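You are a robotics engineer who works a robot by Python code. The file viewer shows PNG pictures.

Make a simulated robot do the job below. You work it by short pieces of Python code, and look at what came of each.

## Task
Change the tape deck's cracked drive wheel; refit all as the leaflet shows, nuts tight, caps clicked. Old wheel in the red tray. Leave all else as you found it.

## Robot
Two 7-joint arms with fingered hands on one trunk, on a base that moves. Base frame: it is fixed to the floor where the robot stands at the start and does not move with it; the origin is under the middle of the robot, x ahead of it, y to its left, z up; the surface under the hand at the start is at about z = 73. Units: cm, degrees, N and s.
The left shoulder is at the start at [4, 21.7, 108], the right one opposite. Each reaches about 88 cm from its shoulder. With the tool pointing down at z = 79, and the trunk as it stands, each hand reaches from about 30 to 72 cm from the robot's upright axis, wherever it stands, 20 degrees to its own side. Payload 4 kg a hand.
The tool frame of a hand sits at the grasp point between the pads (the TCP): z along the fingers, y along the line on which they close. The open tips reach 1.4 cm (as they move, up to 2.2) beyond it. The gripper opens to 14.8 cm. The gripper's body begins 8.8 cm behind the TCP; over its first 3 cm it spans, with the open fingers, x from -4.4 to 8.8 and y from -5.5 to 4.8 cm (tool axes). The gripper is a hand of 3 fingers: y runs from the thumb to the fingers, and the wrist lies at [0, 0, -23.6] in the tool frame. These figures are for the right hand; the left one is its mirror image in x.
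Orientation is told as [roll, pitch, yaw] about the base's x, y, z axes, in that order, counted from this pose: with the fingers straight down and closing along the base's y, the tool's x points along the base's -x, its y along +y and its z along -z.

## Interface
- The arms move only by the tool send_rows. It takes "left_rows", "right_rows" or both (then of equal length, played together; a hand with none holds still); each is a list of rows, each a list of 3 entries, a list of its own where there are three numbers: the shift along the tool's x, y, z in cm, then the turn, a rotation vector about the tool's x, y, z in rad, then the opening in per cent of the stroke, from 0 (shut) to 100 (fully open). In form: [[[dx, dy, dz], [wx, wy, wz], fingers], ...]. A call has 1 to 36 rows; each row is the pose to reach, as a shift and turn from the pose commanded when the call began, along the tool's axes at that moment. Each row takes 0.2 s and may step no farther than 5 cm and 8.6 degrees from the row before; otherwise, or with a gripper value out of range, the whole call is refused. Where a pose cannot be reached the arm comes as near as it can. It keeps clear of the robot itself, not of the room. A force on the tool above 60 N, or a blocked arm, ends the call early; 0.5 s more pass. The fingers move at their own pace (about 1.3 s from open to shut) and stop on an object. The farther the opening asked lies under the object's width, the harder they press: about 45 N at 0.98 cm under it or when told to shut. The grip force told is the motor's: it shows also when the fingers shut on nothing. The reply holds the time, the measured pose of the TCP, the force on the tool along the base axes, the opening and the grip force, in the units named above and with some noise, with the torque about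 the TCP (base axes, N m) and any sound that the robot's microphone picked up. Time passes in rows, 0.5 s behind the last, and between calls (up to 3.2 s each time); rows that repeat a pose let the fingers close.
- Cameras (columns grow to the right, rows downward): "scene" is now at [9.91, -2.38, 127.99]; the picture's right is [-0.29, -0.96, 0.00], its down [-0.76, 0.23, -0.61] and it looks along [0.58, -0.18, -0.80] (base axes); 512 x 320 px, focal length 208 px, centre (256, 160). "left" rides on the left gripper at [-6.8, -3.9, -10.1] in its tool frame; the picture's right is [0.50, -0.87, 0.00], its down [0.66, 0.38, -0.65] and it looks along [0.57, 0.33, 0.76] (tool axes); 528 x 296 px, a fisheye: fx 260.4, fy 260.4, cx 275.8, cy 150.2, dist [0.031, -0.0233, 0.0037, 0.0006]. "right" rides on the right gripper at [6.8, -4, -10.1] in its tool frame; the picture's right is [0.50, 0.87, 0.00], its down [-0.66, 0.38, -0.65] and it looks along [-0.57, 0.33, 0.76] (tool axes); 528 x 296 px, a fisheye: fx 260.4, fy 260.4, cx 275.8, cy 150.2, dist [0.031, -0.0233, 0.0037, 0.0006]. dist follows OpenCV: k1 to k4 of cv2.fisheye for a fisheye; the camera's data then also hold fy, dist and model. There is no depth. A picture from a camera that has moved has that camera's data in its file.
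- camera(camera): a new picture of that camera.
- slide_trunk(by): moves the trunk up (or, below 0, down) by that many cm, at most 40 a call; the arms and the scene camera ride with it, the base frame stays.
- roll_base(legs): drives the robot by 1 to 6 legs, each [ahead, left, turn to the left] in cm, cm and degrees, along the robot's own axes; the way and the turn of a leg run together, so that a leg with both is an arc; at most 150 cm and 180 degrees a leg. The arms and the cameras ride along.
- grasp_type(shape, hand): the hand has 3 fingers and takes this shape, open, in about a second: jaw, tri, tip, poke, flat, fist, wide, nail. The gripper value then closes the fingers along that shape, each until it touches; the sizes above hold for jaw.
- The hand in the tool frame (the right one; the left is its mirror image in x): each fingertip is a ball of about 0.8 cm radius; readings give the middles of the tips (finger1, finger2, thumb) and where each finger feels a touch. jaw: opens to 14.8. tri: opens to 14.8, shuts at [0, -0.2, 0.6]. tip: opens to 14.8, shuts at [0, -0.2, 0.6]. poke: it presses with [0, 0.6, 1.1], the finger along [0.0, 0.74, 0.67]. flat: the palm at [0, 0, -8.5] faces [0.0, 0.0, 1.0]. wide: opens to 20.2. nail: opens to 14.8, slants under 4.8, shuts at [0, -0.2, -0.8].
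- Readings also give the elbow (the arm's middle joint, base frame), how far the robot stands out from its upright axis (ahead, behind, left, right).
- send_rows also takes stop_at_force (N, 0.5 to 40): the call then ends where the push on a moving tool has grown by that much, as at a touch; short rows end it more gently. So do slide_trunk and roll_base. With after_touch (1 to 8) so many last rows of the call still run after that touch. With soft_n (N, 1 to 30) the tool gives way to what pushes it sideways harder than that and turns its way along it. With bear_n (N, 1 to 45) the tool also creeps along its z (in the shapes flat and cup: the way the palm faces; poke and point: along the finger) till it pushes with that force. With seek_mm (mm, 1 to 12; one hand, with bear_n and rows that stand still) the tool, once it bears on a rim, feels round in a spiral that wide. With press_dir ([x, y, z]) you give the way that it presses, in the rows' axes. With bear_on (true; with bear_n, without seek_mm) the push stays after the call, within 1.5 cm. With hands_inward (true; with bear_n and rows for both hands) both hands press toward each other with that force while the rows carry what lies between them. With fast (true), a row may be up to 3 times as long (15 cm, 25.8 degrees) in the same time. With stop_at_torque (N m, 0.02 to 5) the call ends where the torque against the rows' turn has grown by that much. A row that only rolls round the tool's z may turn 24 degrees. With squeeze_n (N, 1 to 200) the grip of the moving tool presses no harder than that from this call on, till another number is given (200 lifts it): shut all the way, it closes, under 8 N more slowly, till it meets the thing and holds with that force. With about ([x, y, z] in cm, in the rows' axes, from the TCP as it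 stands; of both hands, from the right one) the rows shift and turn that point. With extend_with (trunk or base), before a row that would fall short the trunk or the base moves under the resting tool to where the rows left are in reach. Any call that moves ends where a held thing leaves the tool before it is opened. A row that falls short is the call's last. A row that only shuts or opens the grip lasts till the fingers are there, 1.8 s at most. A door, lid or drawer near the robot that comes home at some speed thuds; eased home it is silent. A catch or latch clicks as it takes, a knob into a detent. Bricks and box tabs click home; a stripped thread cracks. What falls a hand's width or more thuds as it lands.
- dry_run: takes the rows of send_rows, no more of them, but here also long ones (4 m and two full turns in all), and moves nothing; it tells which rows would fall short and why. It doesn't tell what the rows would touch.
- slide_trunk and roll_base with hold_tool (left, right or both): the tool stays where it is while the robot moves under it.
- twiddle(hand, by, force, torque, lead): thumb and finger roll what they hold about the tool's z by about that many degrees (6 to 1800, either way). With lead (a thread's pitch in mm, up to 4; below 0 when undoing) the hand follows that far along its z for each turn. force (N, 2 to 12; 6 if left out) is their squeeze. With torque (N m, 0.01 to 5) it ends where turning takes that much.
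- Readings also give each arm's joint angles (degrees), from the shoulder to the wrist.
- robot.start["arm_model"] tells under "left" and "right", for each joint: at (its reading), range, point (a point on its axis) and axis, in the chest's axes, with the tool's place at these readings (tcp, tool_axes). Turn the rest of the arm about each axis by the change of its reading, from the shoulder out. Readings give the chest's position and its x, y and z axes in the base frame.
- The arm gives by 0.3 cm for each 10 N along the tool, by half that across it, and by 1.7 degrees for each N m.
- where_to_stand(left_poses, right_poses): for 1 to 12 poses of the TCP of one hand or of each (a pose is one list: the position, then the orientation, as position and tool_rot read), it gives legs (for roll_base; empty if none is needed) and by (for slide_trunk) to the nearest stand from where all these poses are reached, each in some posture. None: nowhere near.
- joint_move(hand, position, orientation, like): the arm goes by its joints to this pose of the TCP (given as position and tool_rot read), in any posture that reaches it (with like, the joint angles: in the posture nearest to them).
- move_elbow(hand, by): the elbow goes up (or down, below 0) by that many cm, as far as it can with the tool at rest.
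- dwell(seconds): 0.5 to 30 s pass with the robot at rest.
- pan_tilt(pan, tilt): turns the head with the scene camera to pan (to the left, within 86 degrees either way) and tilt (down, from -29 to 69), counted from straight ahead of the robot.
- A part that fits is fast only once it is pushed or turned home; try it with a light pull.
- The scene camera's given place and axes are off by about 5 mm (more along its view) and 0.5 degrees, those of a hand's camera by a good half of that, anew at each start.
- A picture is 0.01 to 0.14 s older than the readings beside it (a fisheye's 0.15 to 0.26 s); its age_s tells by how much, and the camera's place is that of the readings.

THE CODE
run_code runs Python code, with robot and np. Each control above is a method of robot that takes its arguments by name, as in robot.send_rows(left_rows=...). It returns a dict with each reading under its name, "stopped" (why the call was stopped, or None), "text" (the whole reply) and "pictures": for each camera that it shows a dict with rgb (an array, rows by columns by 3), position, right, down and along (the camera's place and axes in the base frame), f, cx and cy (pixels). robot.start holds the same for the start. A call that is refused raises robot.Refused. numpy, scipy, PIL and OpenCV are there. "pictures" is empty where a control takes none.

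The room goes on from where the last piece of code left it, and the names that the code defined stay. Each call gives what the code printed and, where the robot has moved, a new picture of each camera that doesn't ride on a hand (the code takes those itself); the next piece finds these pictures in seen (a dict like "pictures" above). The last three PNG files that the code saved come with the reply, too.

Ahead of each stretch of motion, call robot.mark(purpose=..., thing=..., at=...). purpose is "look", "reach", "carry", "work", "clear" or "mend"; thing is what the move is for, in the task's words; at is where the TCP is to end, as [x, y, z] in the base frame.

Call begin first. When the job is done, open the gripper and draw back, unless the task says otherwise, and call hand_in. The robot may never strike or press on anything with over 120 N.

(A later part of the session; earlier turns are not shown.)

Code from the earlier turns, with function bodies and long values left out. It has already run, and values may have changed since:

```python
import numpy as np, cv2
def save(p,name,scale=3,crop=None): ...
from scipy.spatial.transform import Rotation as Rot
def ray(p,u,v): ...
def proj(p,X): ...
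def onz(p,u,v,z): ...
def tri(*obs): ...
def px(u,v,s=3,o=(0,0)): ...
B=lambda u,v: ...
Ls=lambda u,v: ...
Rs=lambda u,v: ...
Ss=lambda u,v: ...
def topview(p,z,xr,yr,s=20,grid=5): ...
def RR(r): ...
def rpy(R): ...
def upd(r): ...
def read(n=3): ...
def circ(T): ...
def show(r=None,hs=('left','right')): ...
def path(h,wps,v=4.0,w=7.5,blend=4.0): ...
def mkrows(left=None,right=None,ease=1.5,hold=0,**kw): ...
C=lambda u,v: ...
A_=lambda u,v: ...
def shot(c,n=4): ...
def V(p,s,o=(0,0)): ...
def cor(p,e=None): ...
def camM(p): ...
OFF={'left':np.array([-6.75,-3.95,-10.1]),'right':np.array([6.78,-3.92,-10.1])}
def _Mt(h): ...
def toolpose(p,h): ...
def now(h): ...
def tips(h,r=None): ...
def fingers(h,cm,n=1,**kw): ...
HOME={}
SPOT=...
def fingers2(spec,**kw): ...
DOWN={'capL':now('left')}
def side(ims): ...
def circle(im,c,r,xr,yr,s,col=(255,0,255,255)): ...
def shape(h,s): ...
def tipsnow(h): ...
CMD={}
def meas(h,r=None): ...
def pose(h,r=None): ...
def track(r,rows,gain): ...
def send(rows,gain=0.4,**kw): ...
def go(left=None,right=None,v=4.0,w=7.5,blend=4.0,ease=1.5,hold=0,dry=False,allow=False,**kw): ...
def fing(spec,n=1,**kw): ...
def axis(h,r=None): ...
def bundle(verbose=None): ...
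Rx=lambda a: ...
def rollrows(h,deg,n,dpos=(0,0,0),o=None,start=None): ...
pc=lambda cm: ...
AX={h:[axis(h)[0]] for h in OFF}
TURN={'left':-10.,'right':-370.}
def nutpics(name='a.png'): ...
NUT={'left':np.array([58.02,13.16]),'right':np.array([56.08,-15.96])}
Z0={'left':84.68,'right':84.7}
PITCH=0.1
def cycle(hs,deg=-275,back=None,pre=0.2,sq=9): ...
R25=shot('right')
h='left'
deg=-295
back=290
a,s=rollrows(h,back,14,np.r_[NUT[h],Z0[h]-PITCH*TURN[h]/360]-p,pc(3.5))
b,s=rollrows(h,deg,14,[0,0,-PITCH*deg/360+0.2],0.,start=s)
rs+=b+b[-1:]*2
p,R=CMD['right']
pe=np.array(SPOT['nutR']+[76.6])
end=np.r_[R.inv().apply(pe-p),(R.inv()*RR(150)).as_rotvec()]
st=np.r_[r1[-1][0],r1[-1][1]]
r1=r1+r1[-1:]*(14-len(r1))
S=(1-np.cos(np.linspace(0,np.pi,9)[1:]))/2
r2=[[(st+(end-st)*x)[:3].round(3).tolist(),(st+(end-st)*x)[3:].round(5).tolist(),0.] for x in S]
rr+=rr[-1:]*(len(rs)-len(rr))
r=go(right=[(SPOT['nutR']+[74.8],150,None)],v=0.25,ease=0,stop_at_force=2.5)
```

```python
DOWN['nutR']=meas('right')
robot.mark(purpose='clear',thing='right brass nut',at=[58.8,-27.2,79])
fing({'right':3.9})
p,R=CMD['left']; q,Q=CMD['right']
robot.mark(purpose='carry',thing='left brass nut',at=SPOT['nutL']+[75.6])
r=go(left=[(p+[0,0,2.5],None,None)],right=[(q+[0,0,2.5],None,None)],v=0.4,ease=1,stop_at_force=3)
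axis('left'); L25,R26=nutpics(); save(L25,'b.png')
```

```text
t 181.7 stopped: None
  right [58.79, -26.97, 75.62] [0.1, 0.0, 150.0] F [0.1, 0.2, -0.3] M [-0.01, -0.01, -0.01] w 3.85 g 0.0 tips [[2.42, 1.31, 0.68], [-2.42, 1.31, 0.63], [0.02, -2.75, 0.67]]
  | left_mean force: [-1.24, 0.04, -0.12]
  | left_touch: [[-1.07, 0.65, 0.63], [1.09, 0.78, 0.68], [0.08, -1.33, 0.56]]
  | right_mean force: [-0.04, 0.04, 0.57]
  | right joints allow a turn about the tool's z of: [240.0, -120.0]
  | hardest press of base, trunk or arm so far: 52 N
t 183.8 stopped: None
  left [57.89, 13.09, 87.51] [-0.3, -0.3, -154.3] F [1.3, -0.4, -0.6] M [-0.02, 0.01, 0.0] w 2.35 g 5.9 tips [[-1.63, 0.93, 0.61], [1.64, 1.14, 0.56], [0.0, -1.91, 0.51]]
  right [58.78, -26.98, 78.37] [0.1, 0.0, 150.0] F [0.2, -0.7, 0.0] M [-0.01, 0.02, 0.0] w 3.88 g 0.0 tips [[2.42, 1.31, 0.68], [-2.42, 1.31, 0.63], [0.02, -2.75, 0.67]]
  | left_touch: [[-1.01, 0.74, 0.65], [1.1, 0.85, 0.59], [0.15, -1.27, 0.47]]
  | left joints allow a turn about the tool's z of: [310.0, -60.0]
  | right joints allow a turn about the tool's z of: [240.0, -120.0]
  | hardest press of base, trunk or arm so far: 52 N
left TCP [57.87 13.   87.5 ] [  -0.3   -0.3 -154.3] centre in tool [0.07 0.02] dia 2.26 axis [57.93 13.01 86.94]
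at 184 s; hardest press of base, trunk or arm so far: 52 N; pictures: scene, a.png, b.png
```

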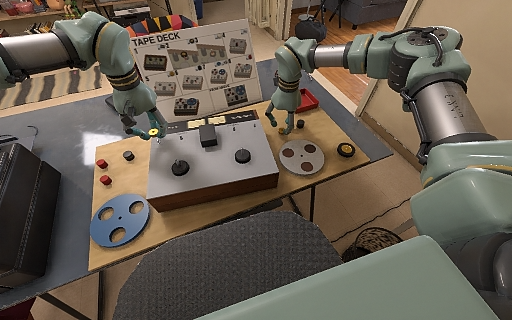

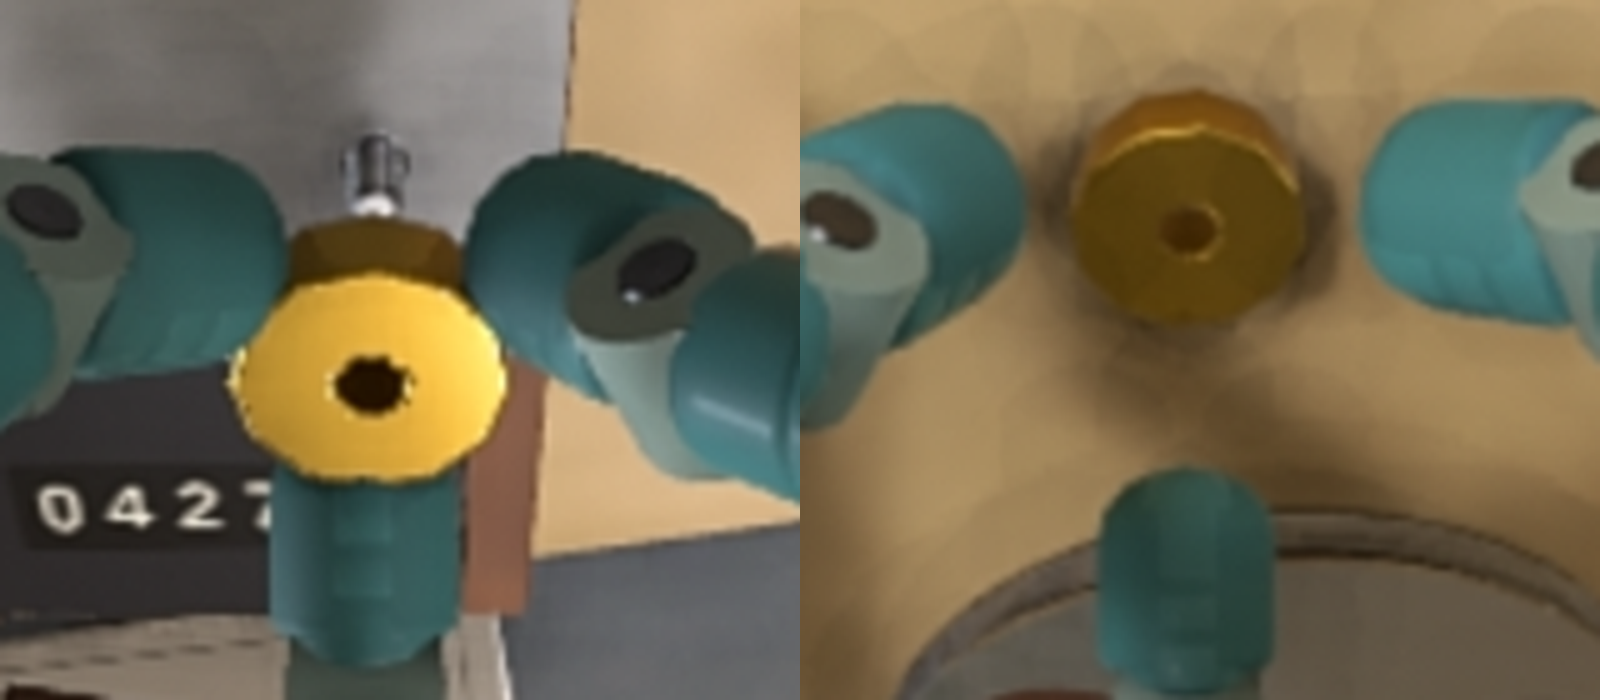

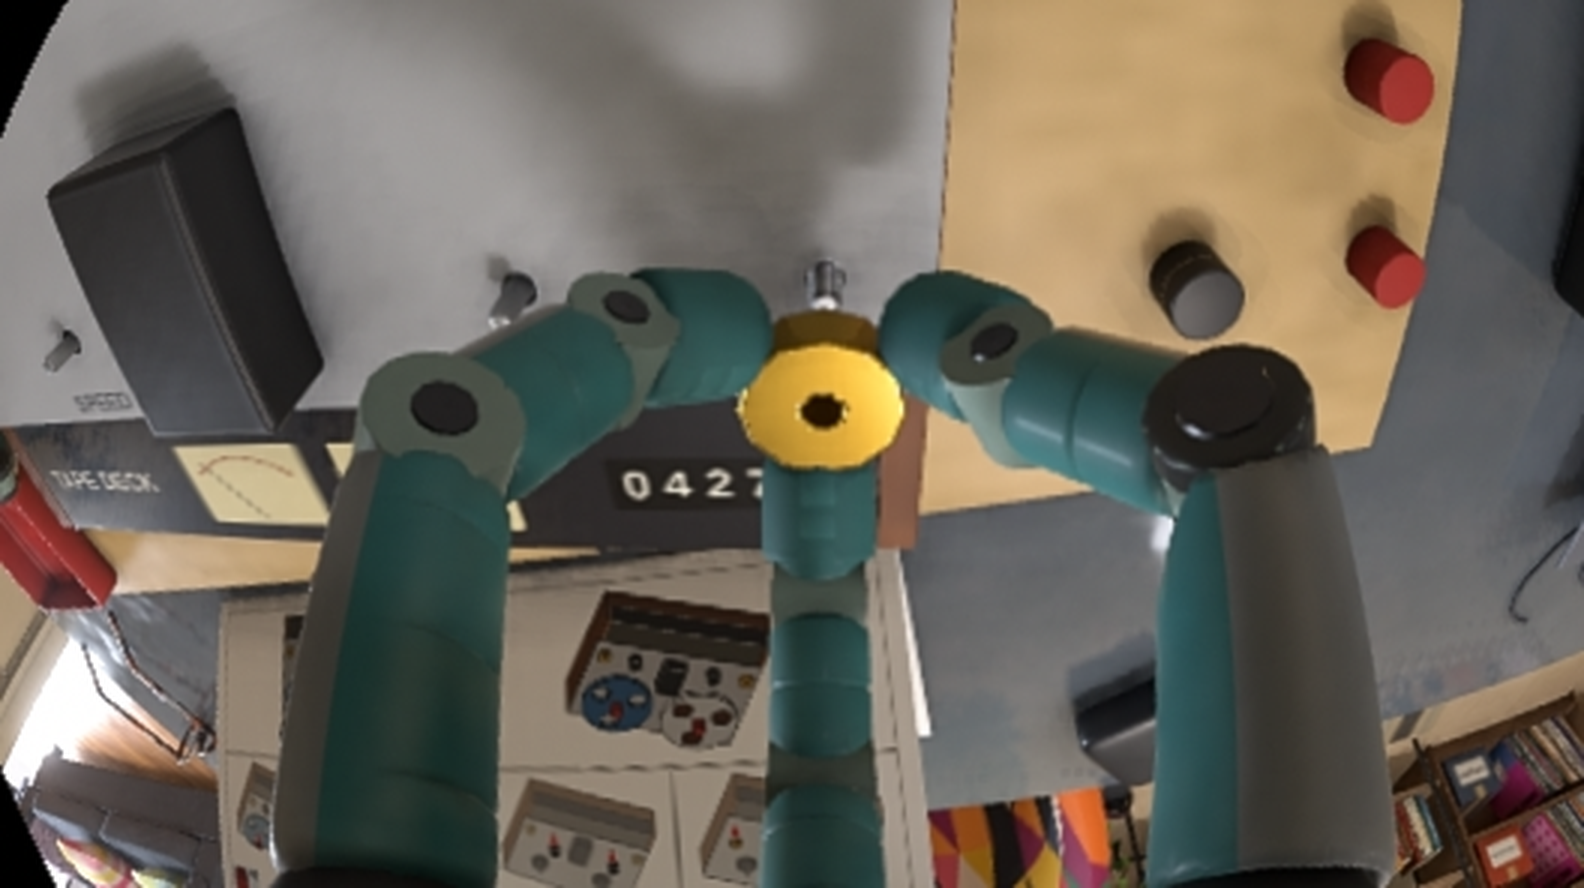

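```python
robot.mark(purpose='carry',thing='left brass nut',at=SPOT['nutL']+[75.6])
q,Q=CMD['right']
r=go(left=[(SPOT['nutL']+[88.5],200,None),(SPOT['nutL']+[76.6],200,None)],right=[(q+[0,0,10],130,None),([50,-27,93],90,4.5)],v=3,blend=3,ease=2)
r=go(left=[(SPOT['nutL']+[74.8],200,None)],v=0.25,ease=0,stop_at_force=2.5)
axis('left'); DOWN['nutL']=meas('left'); print(r['left_elbow'])
L26,R27=nutpics(); save(R27,'b.png')
```

```text
t 186.5 stopped: None
  left [55.57, 23.52, 76.48] [0.0, -0.2, -160.2] F [-1.1, -0.3, -0.5] M [0.01, 0.0, 0.02] w 2.37 g 6.0 tips [[-1.63, 0.93, 0.61], [1.61, 0.96, 0.48], [0.0, -1.91, 0.51]]
  right [49.95, -26.76, 93.01] [0.0, 0.1, 89.9] F [-0.2, -0.2, 0.8] M [0.0, 0.0, -0.01] w 4.41 g 0.1 tips [[2.55, 1.43, 0.66], [-2.58, 1.53, 0.63], [-0.06, -3.02, 0.6]]
  | left_touch: [[-1.0, 0.64, 0.63], [1.11, 0.77, 0.52], [0.01, -1.22, 0.57]]
  | left joints allow a turn about the tool's z of: [300.0, -40.0]
  | right joints allow a turn about the tool's z of: [160.0, -190.0]
  | hardest press of base, trunk or arm so far: 52 N
t 188.3 stopped: stopped in row 6 (left hand): the force on the tool changed by as much as was asked; the commanded pose now lies on the row's line, as far along as the tool got
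  left [55.53, 23.56, 75.68] [0.0, -0.2, -160.2] F [-0.7, 0.0, 1.2] M [0.0, 0.02, -0.01] w 2.32 g 6.6 tips [[-1.63, 0.93, 0.61], [1.61, 0.96, 0.48], [-0.02, -1.94, 0.58]]
  | left_touch: [[-1.09, 0.75, 0.69], [1.11, 0.82, 0.57], [0.09, -1.33, 0.56]]
  | left joints allow a turn about the tool's z of: [300.0, -40.0]
  | hardest press of base, trunk or arm so far: 52 N
  | stopped in row 6 (left hand): the force on the tool changed by as much as was asked; the commanded pose now lies on the row's line, as far along as the tool got
left TCP [55.51 23.48 75.7 ] [  -0.    -0.2 -160.1] centre in tool [-0.   -0.04] dia 2.19 axis [55.49 23.52 75.15]
[35.39, 40.82, 109.27]
at 188 s; hardest press of base, trunk or arm so far: 52 N; pictures: scene, a.png, b.png
```

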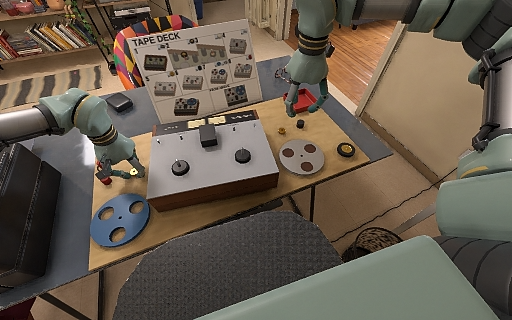

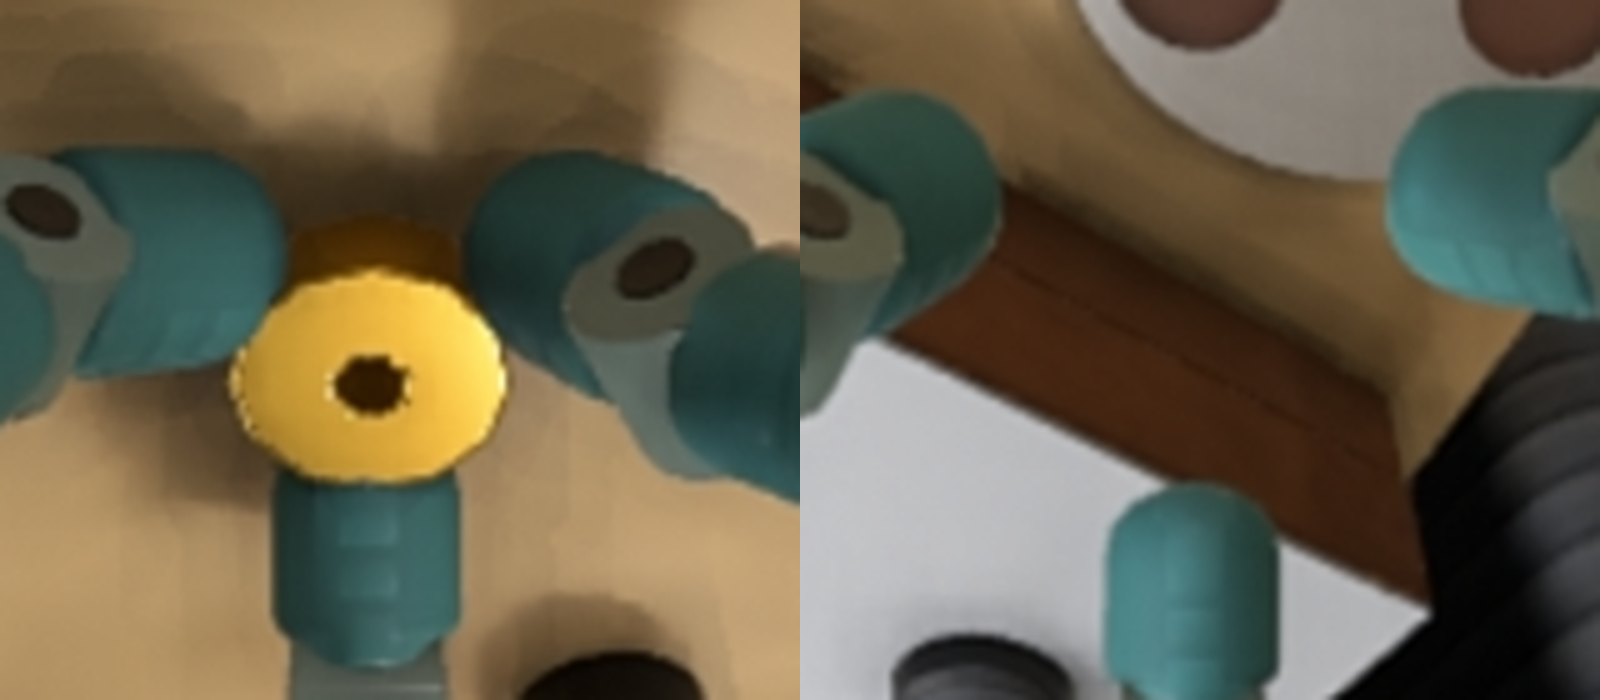

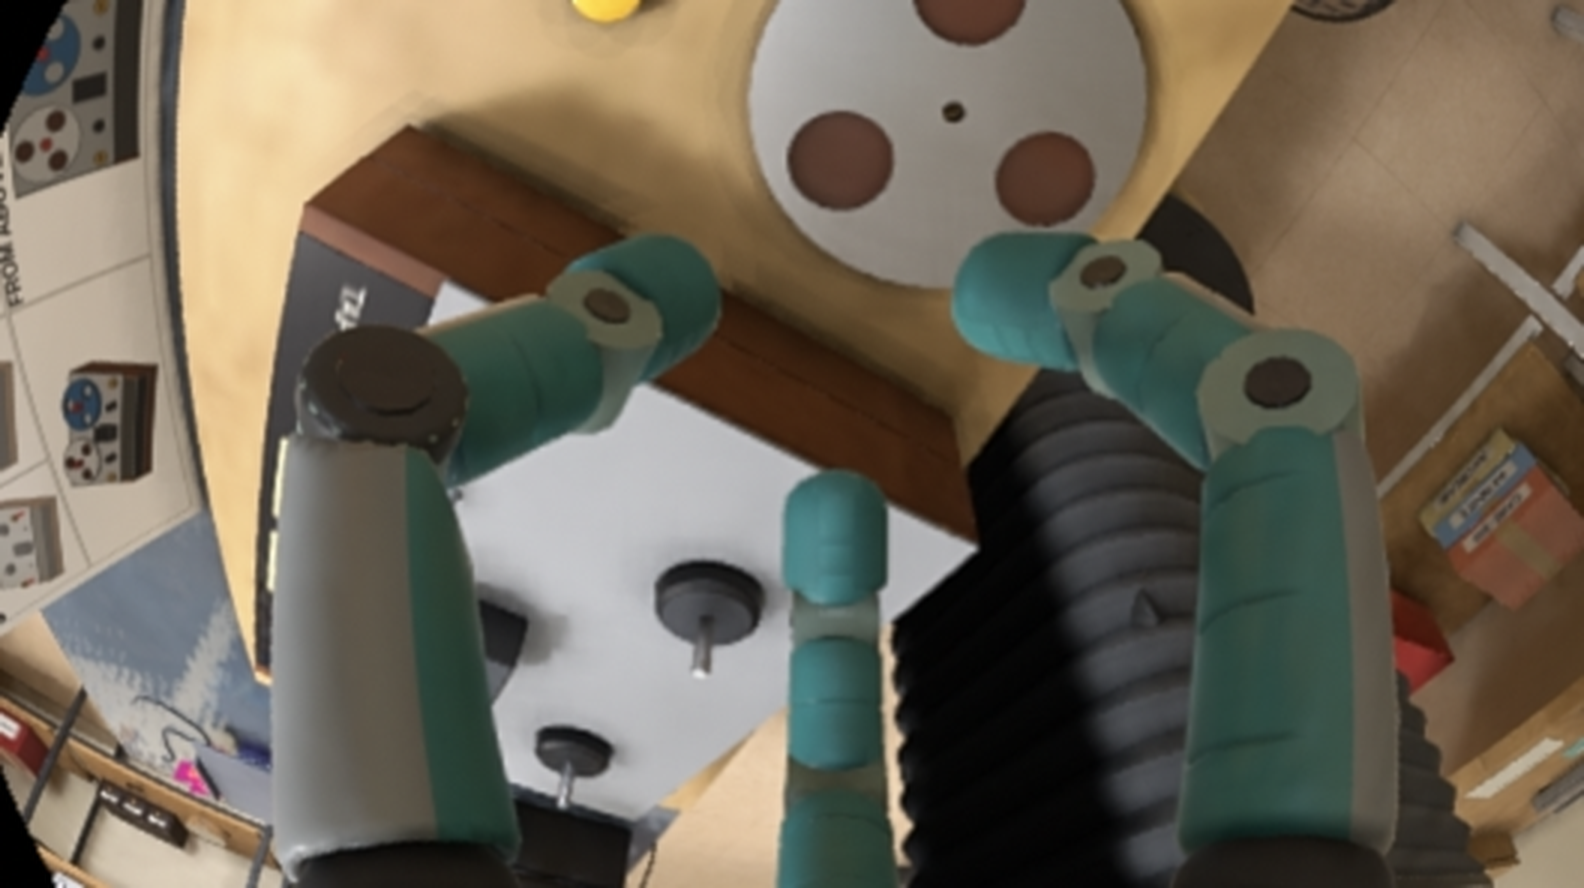

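```python
robot.mark(purpose='clear',thing='left brass nut',at=[55.5,23.5,82])
fing({'left':3.9})
p,R=CMD['left']
COV=np.array([55.26,-1.28])+0.3*np.array([np.cos(np.radians(-3.4)),np.sin(np.radians(-3.4))])
robot.mark(purpose='reach',thing='top plate, by its head cover',at=[55.56,-1.3,85.1])
r=go(left=[(p+[0,0,5],None,None),(p+[0,-1,15],180,5),(np.r_[COV,91],86.6,8.5),(np.r_[COV,88.3],86.6,8.5)],v=3,blend=3,ease=2,hold=1)
L27=shot('left'); save(L27,'a.png'); print(r['left_elbow'],r['left_joint angles'])
```

```text
t 189.9 stopped: None
  left [55.58, 23.5, 75.63] [0.0, -0.2, -160.2] F [0.3, 0.1, 0.3] M [0.0, -0.04, 0.01] w 3.72 g 0.0 tips [[-1.76, 0.99, 0.33], [1.56, 0.79, 0.22], [0.01, -2.26, 0.31]]
  | left_mean force: [-0.29, 0.06, 0.82]
  | left_touch: [[-1.11, 0.62, 0.26], [0.97, 0.65, 0.35], [-0.08, -1.46, 0.36]]
  | right_mean force: [0.13, 0.08, -0.08]
  | left joints allow a turn about the tool's z of: [300.0, -40.0]
  | hardest press of base, trunk or arm so far: 52 N
t 195.4 stopped: None
  left [55.65, -1.45, 88.35] [-0.4, 0.0, 86.9] F [-0.4, -0.3, -0.6] M [0.01, 0.0, -0.02] w 8.38 g 0.0 tips [[-4.26, 2.53, 0.58], [4.36, 2.48, 0.48], [-0.01, -4.99, 0.55]]
  | left joints allow a turn about the tool's z of: [200.0, -140.0]
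  | hardest press of base, trunk or arm so far: 52 N
[39.51, 21.72, 116.99] [105.7, 4.3, -110.0, 71.1, -96.9, 92.9, 31.0]
at 195 s; hardest press of base, trunk or arm so far: 52 N; pictures: scene, a.png
```

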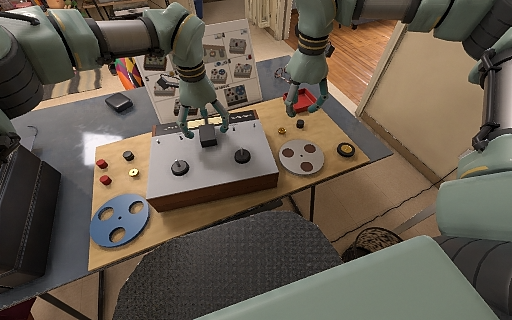

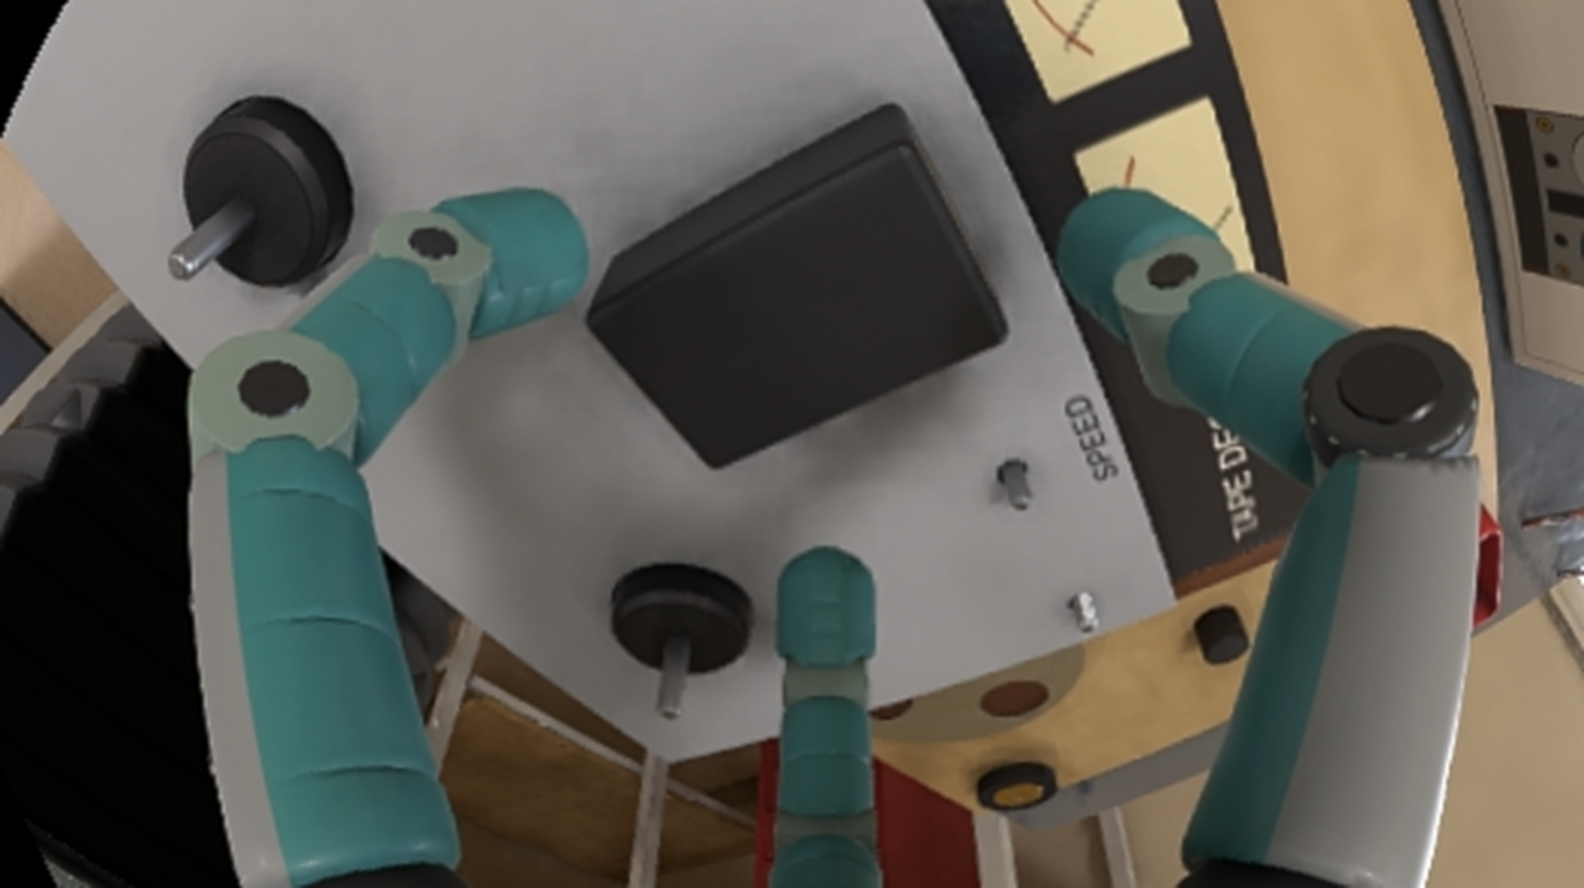

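```python
S7=shot('scene',6); save(S7,'b.png',12,(85,135,185,200))
for u,v in proj(cor(S7),[[55.5,23.5,75.5]]): print('expected nut px',(u+.5-85)*12,(v+.5-135)*12)
robot.mark(purpose='reach',thing='top plate, by its head cover',at=[55.56,-1.3,85.1])
r=go(left=[(np.r_[COV,85.1],86.6,None)],v=0.5,ease=1,stop_at_force=4)
assert r['stopped'] is None
L28=shot('left')
r=fing({'left':0},squeeze_n=25); axis('left'); print(tips('left').round(2))
HOME['plate']=meas('left'); L29=shot('left',8); R29=shot('right',8); S8=shot('scene',8); save(L29,'a.png')
```

```text
expected nut px 590.5730224987252 450.00139892038374
t 197.4 stopped: None
  left [55.57, -1.31, 85.27] [-0.4, 0.0, 86.9] F [-0.1, -0.9, -0.8] M [0.0, 0.01, -0.02] w 8.38 g 0.0 tips [[-4.26, 2.53, 0.58], [4.36, 2.48, 0.48], [-0.01, -4.99, 0.55]]
  | left joints allow a turn about the tool's z of: [200.0, -140.0]
  | hardest press of base, trunk or arm so far: 52 N
t 199.3 stopped: None
  left [55.8, -1.25, 84.95] [-0.4, 0.0, 86.9] F [6.4, -0.8, 0.0] M [-0.02, 0.03, -0.03] w 4.98 g 25.1 tips [[-2.79, 1.25, 0.51], [2.69, 1.3, 0.49], [0.01, -3.32, 0.53]]
  | left_mean force: [0.92, -0.11, 0.28]
  | left_touch: [[-2.26, 1.25, 0.5], [2.37, 1.26, 0.53], [0.01, -2.77, 0.48]]
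  | right_mean force: [0.13, -0.06, 0.19]
  | left joints allow a turn about the tool's z of: [200.0, -140.0]
  | hardest press of base, trunk or arm so far: 52 N
left TCP [55.81 -1.25 85.02] [-0.4  0.  86.9] centre in tool [-0.04 -0.21] dia 4.63 axis [56.02 -1.23 84.51]
[[54.71  1.6  84.43]
 [54.36 -3.87 84.45]
 [59.12 -1.44 84.44]]
at 199 s; hardest press of base, trunk or arm so far: 52 N; pictures: scene, b.png, a.png
```

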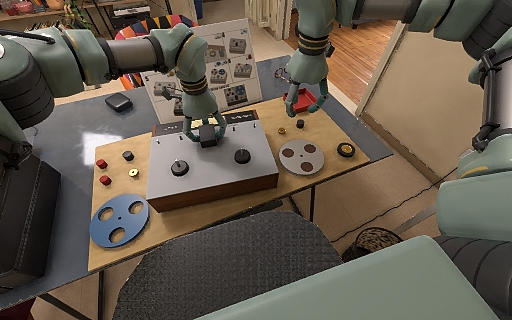

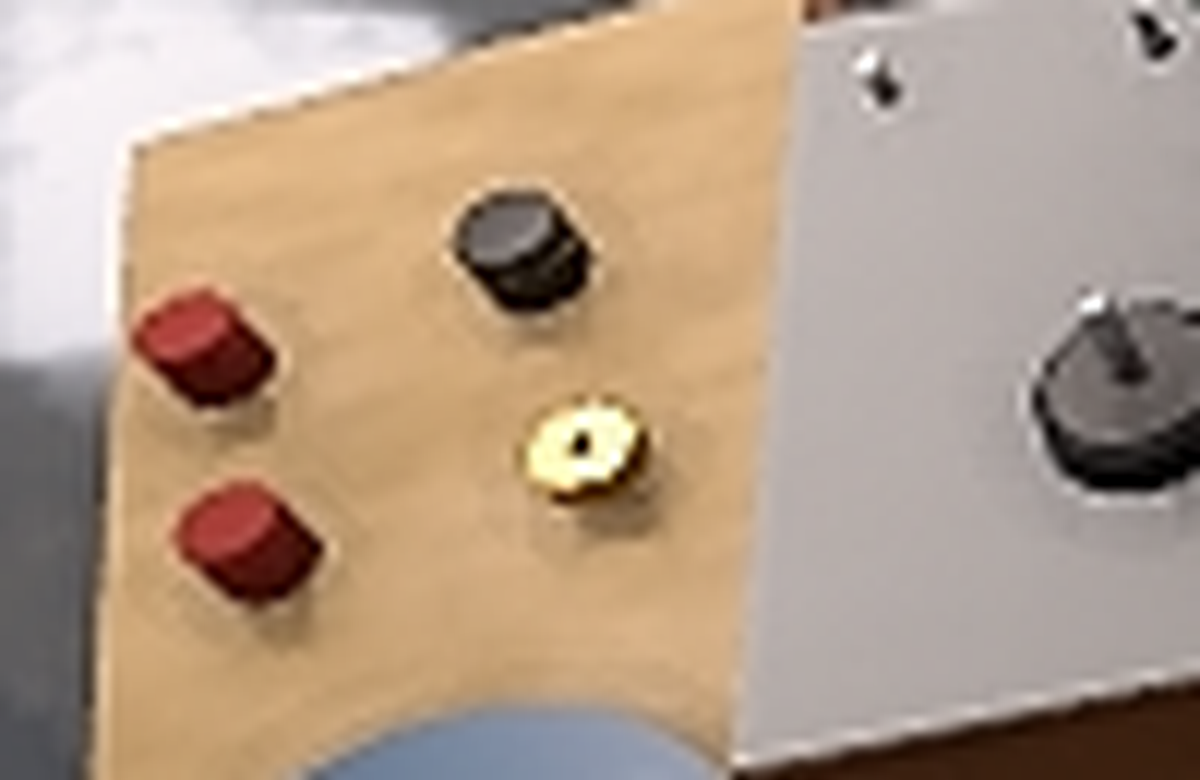

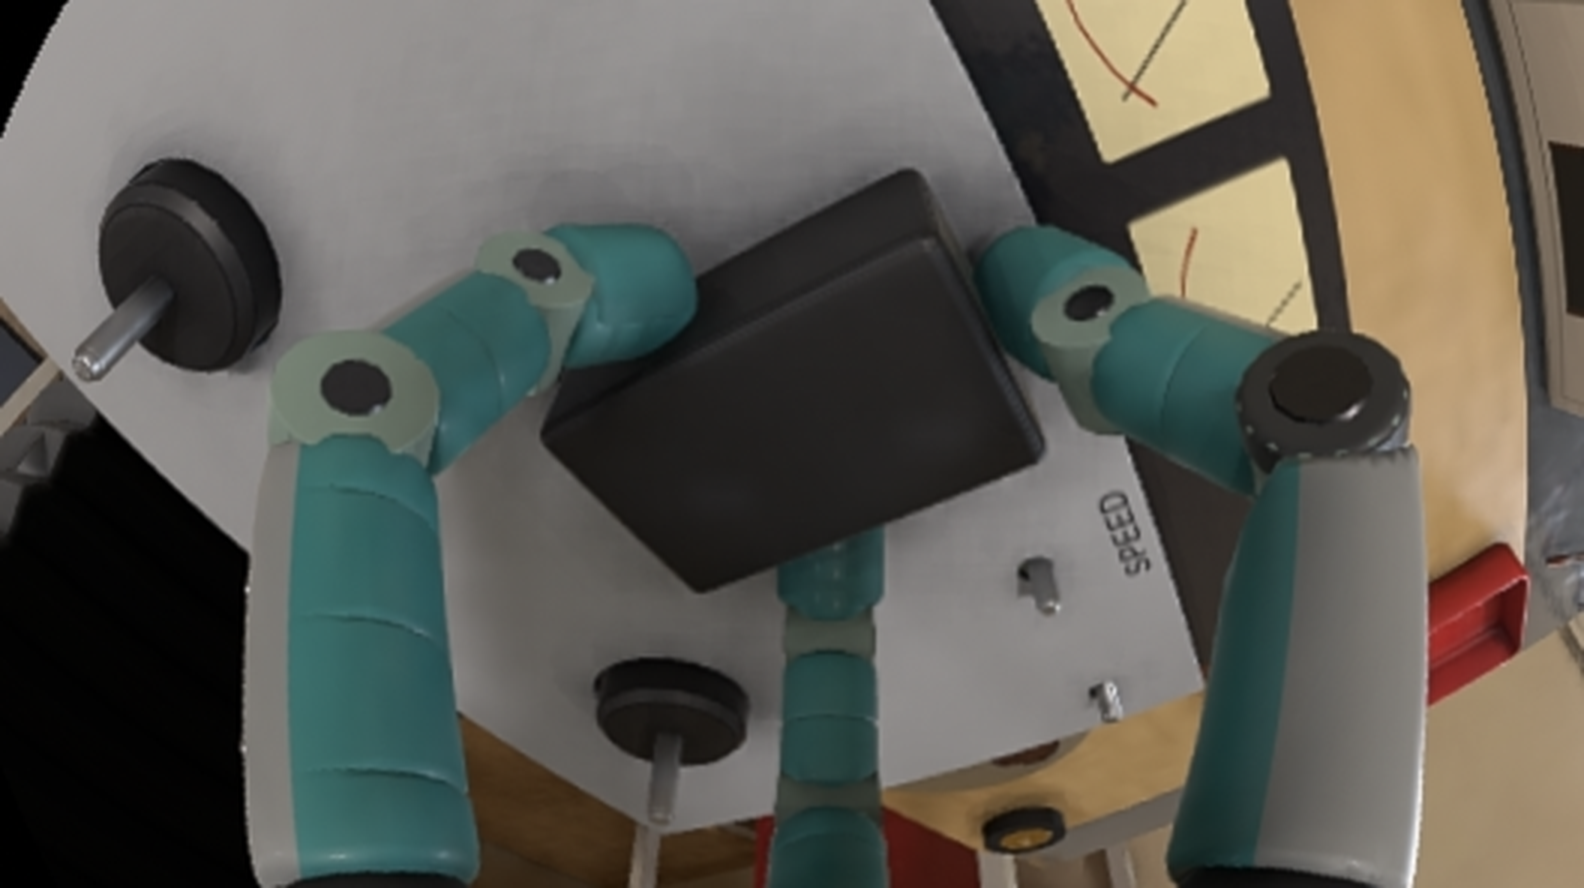

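```python
p,R=CMD['left']; print(p)
robot.mark(purpose='carry',thing='top plate',at=[56,27,99])
p1=p+[0.42,-0.02,0]
r=go(left=[(p1+[0,0,0.05],None,None),(p1+[0,0,1.7],None,None)],v=0.25,ease=0,blend=0.1,hold=2,stop_at_force=14)
axis('left'); print(CMD['left'][0])
L30=shot('left',8); R30=shot('right',8); save(L30,'a.png'); save(R30,'b.png'); save(shot('scene'),'c.png',9,(135,100,295,220))
```

```text
[55.57026598 -1.29453149 85.1294118 ]
t 201.8 stopped: None
  left [55.96, -1.31, 86.83] [-0.3, -0.1, 86.9] F [0.5, 0.5, -5.1] M [-0.03, -0.19, -0.03] w 4.85 g 25.5 tips [[-2.82, 1.53, 0.62], [2.7, 1.54, 0.62], [-0.03, -2.79, 0.43]]
  | left_mean force: [-0.17, 0.01, -5.07]
  | left_touch: [[-2.33, 1.5, 0.6], [2.26, 1.48, 0.57], [-0.03, -2.31, 0.41]]
  | right_mean force: [-0.03, -0.11, 0.05]
  | left joints allow a turn about the tool's z of: [200.0, -140.0]
  | hardest press of base, trunk or arm so far: 52 N
left TCP [56.02 -1.3  86.78] [-0.3 -0.1 86.9] centre in tool [-0.06  0.25] dia 4.49 axis [55.77 -1.23 86.22]
[55.99045645 -1.31461097 86.82949379]
at 202 s; hardest press of base, trunk or arm so far: 52 N; pictures: scene, a.png, b.png, c.png
```

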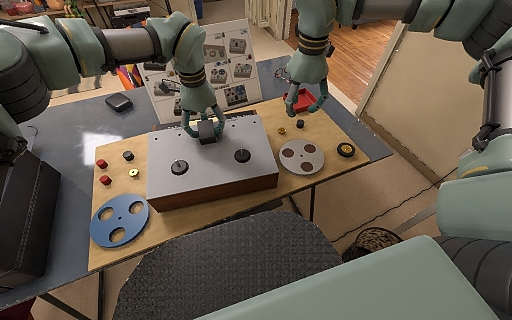

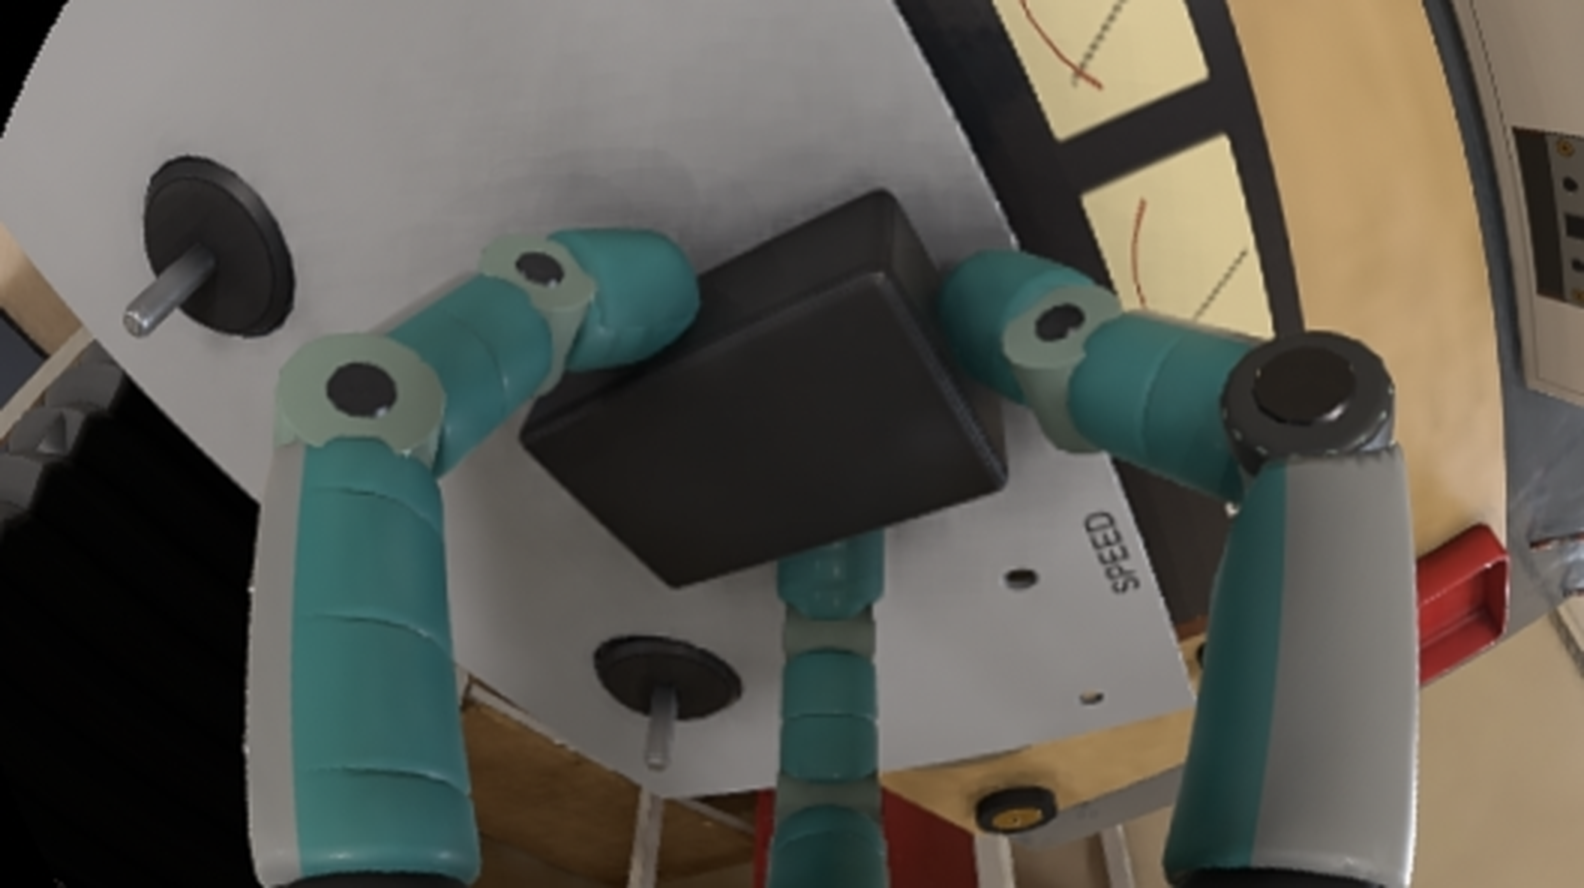

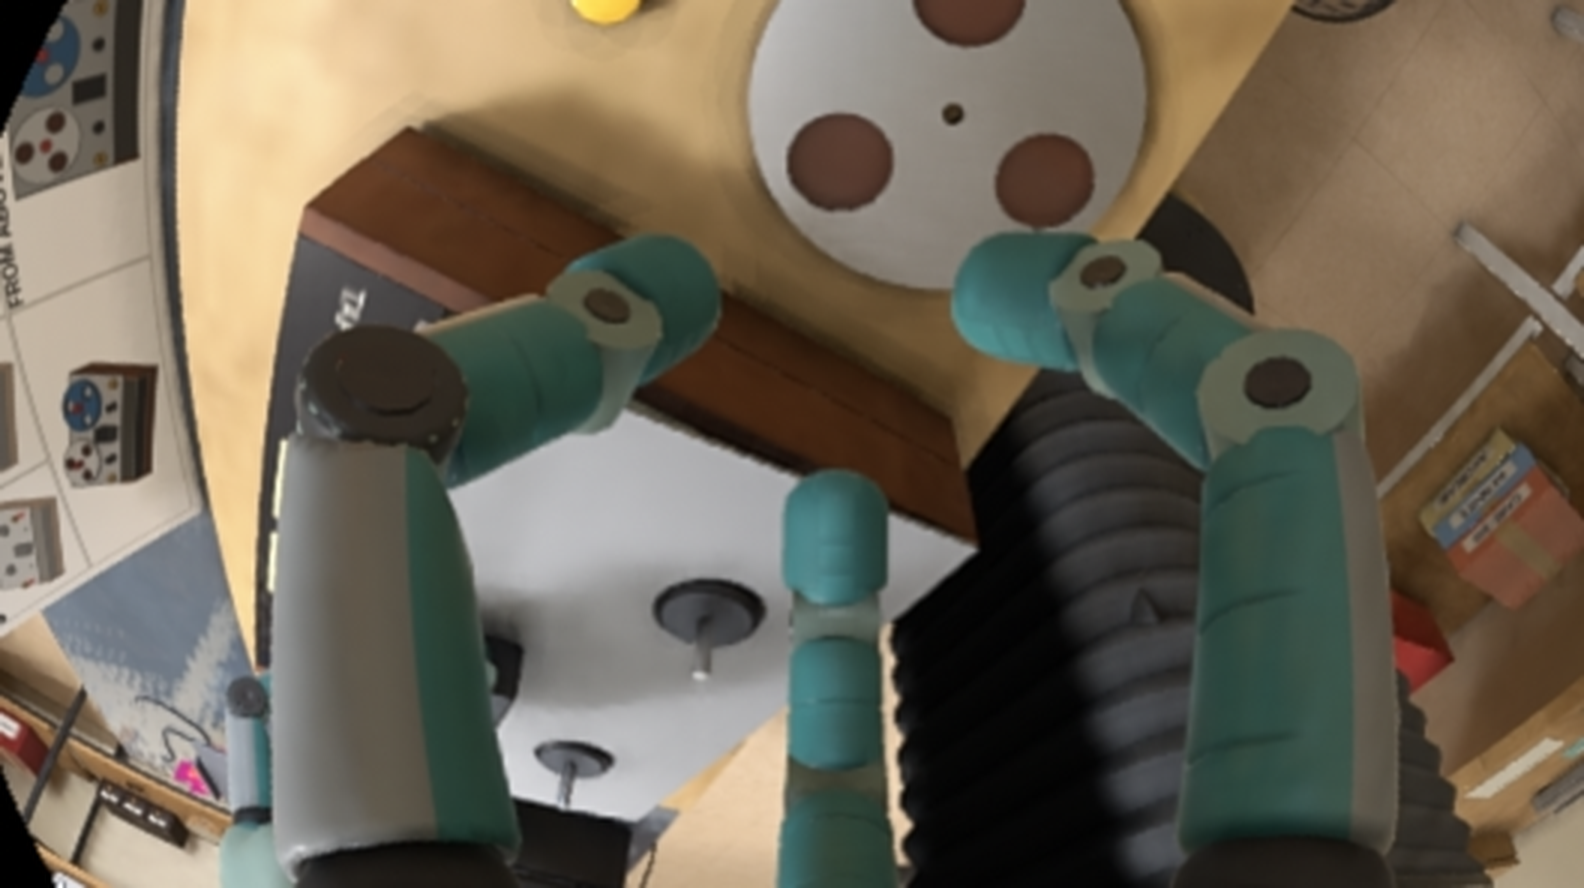

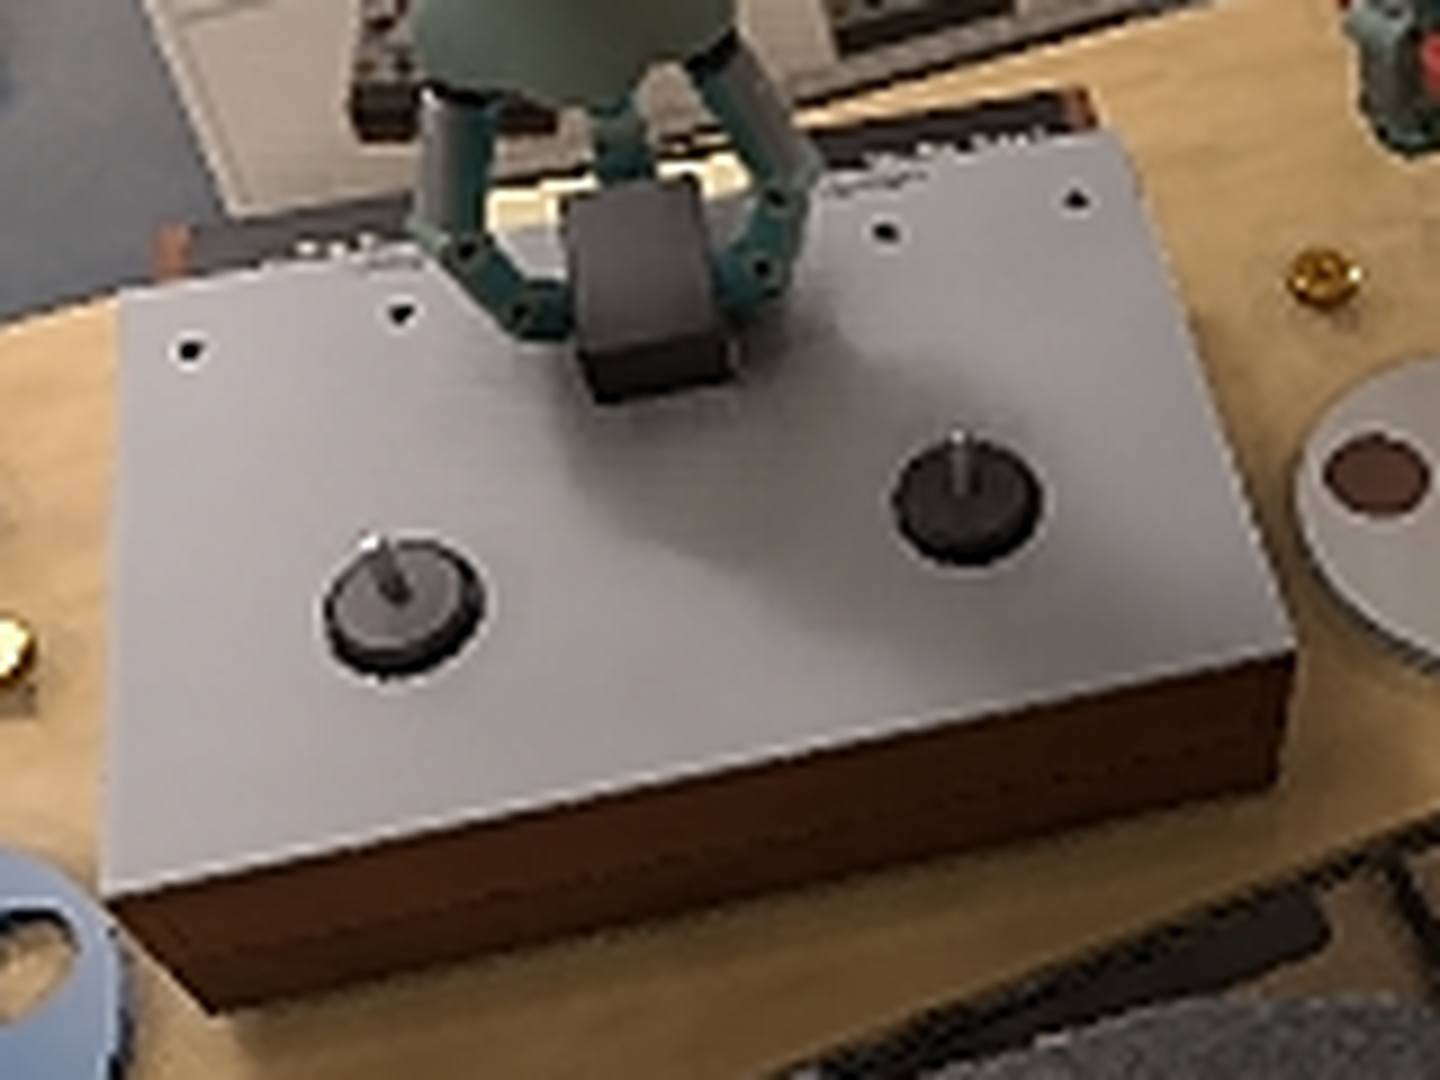

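```python
DY=np.array([np.sin(np.radians(3.4)),np.cos(np.radians(3.4)),0]); DX=np.array([DY[1],-DY[0],0])
def pitched(pR,deg,about):
    p,R=pR; Q=Rot.from_rotvec(np.radians(deg)*DY); about=np.array(about); return about+Q.apply(p-about),Q*R
p,R=CMD['left']; piv=p+np.array([-1.5,0.1,-0.6])
q,Q=pitched((p,R),8,piv)
robot.mark(purpose='carry',thing='top plate',at=[56,27,99])
r=go(left=[(q,Q,None)],v=0.3,w=1.5,ease=0,hold=2,squeeze_n=35)
axis('left'); print(CMD['left'][0])
L31=shot('left',8); R31=shot('right',8); save(L31,'a.png'); save(R31,'b.png'); save(shot('scene'),'c.png',9,(135,100,295,220))
```

```text
t 204.4 stopped: None
  left [56.22, -1.33, 86.62] [7.7, -0.2, 86.5] F [-0.3, 0.6, -6.0] M [-0.04, -0.3, 0.01] w 4.76 g 34.7 tips [[-2.78, 1.47, 0.47], [2.7, 1.54, 0.62], [0.04, -2.63, 0.29]]
  | left_mean force: [0.0, -0.21, -5.65]
  | left_touch: [[-2.27, 1.5, 0.55], [2.31, 1.52, 0.57], [-0.06, -2.29, 0.39]]
  | right_mean force: [0.13, -0.28, 0.1]
  | left joints allow a turn about the tool's z of: [180.0, -150.0]
  | hardest press of base, trunk or arm so far: 52 N
left TCP [56.19 -1.29 86.63] [ 7.7 -0.1 86.6] centre in tool [-0.03  0.34] dia 4.35 axis [55.79 -1.24 86.22]
[56.05889481 -1.31851977 86.61466848]
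at 204 s; hardest press of base, trunk or arm so far: 52 N; pictures: scene, a.png, b.png, c.png
```

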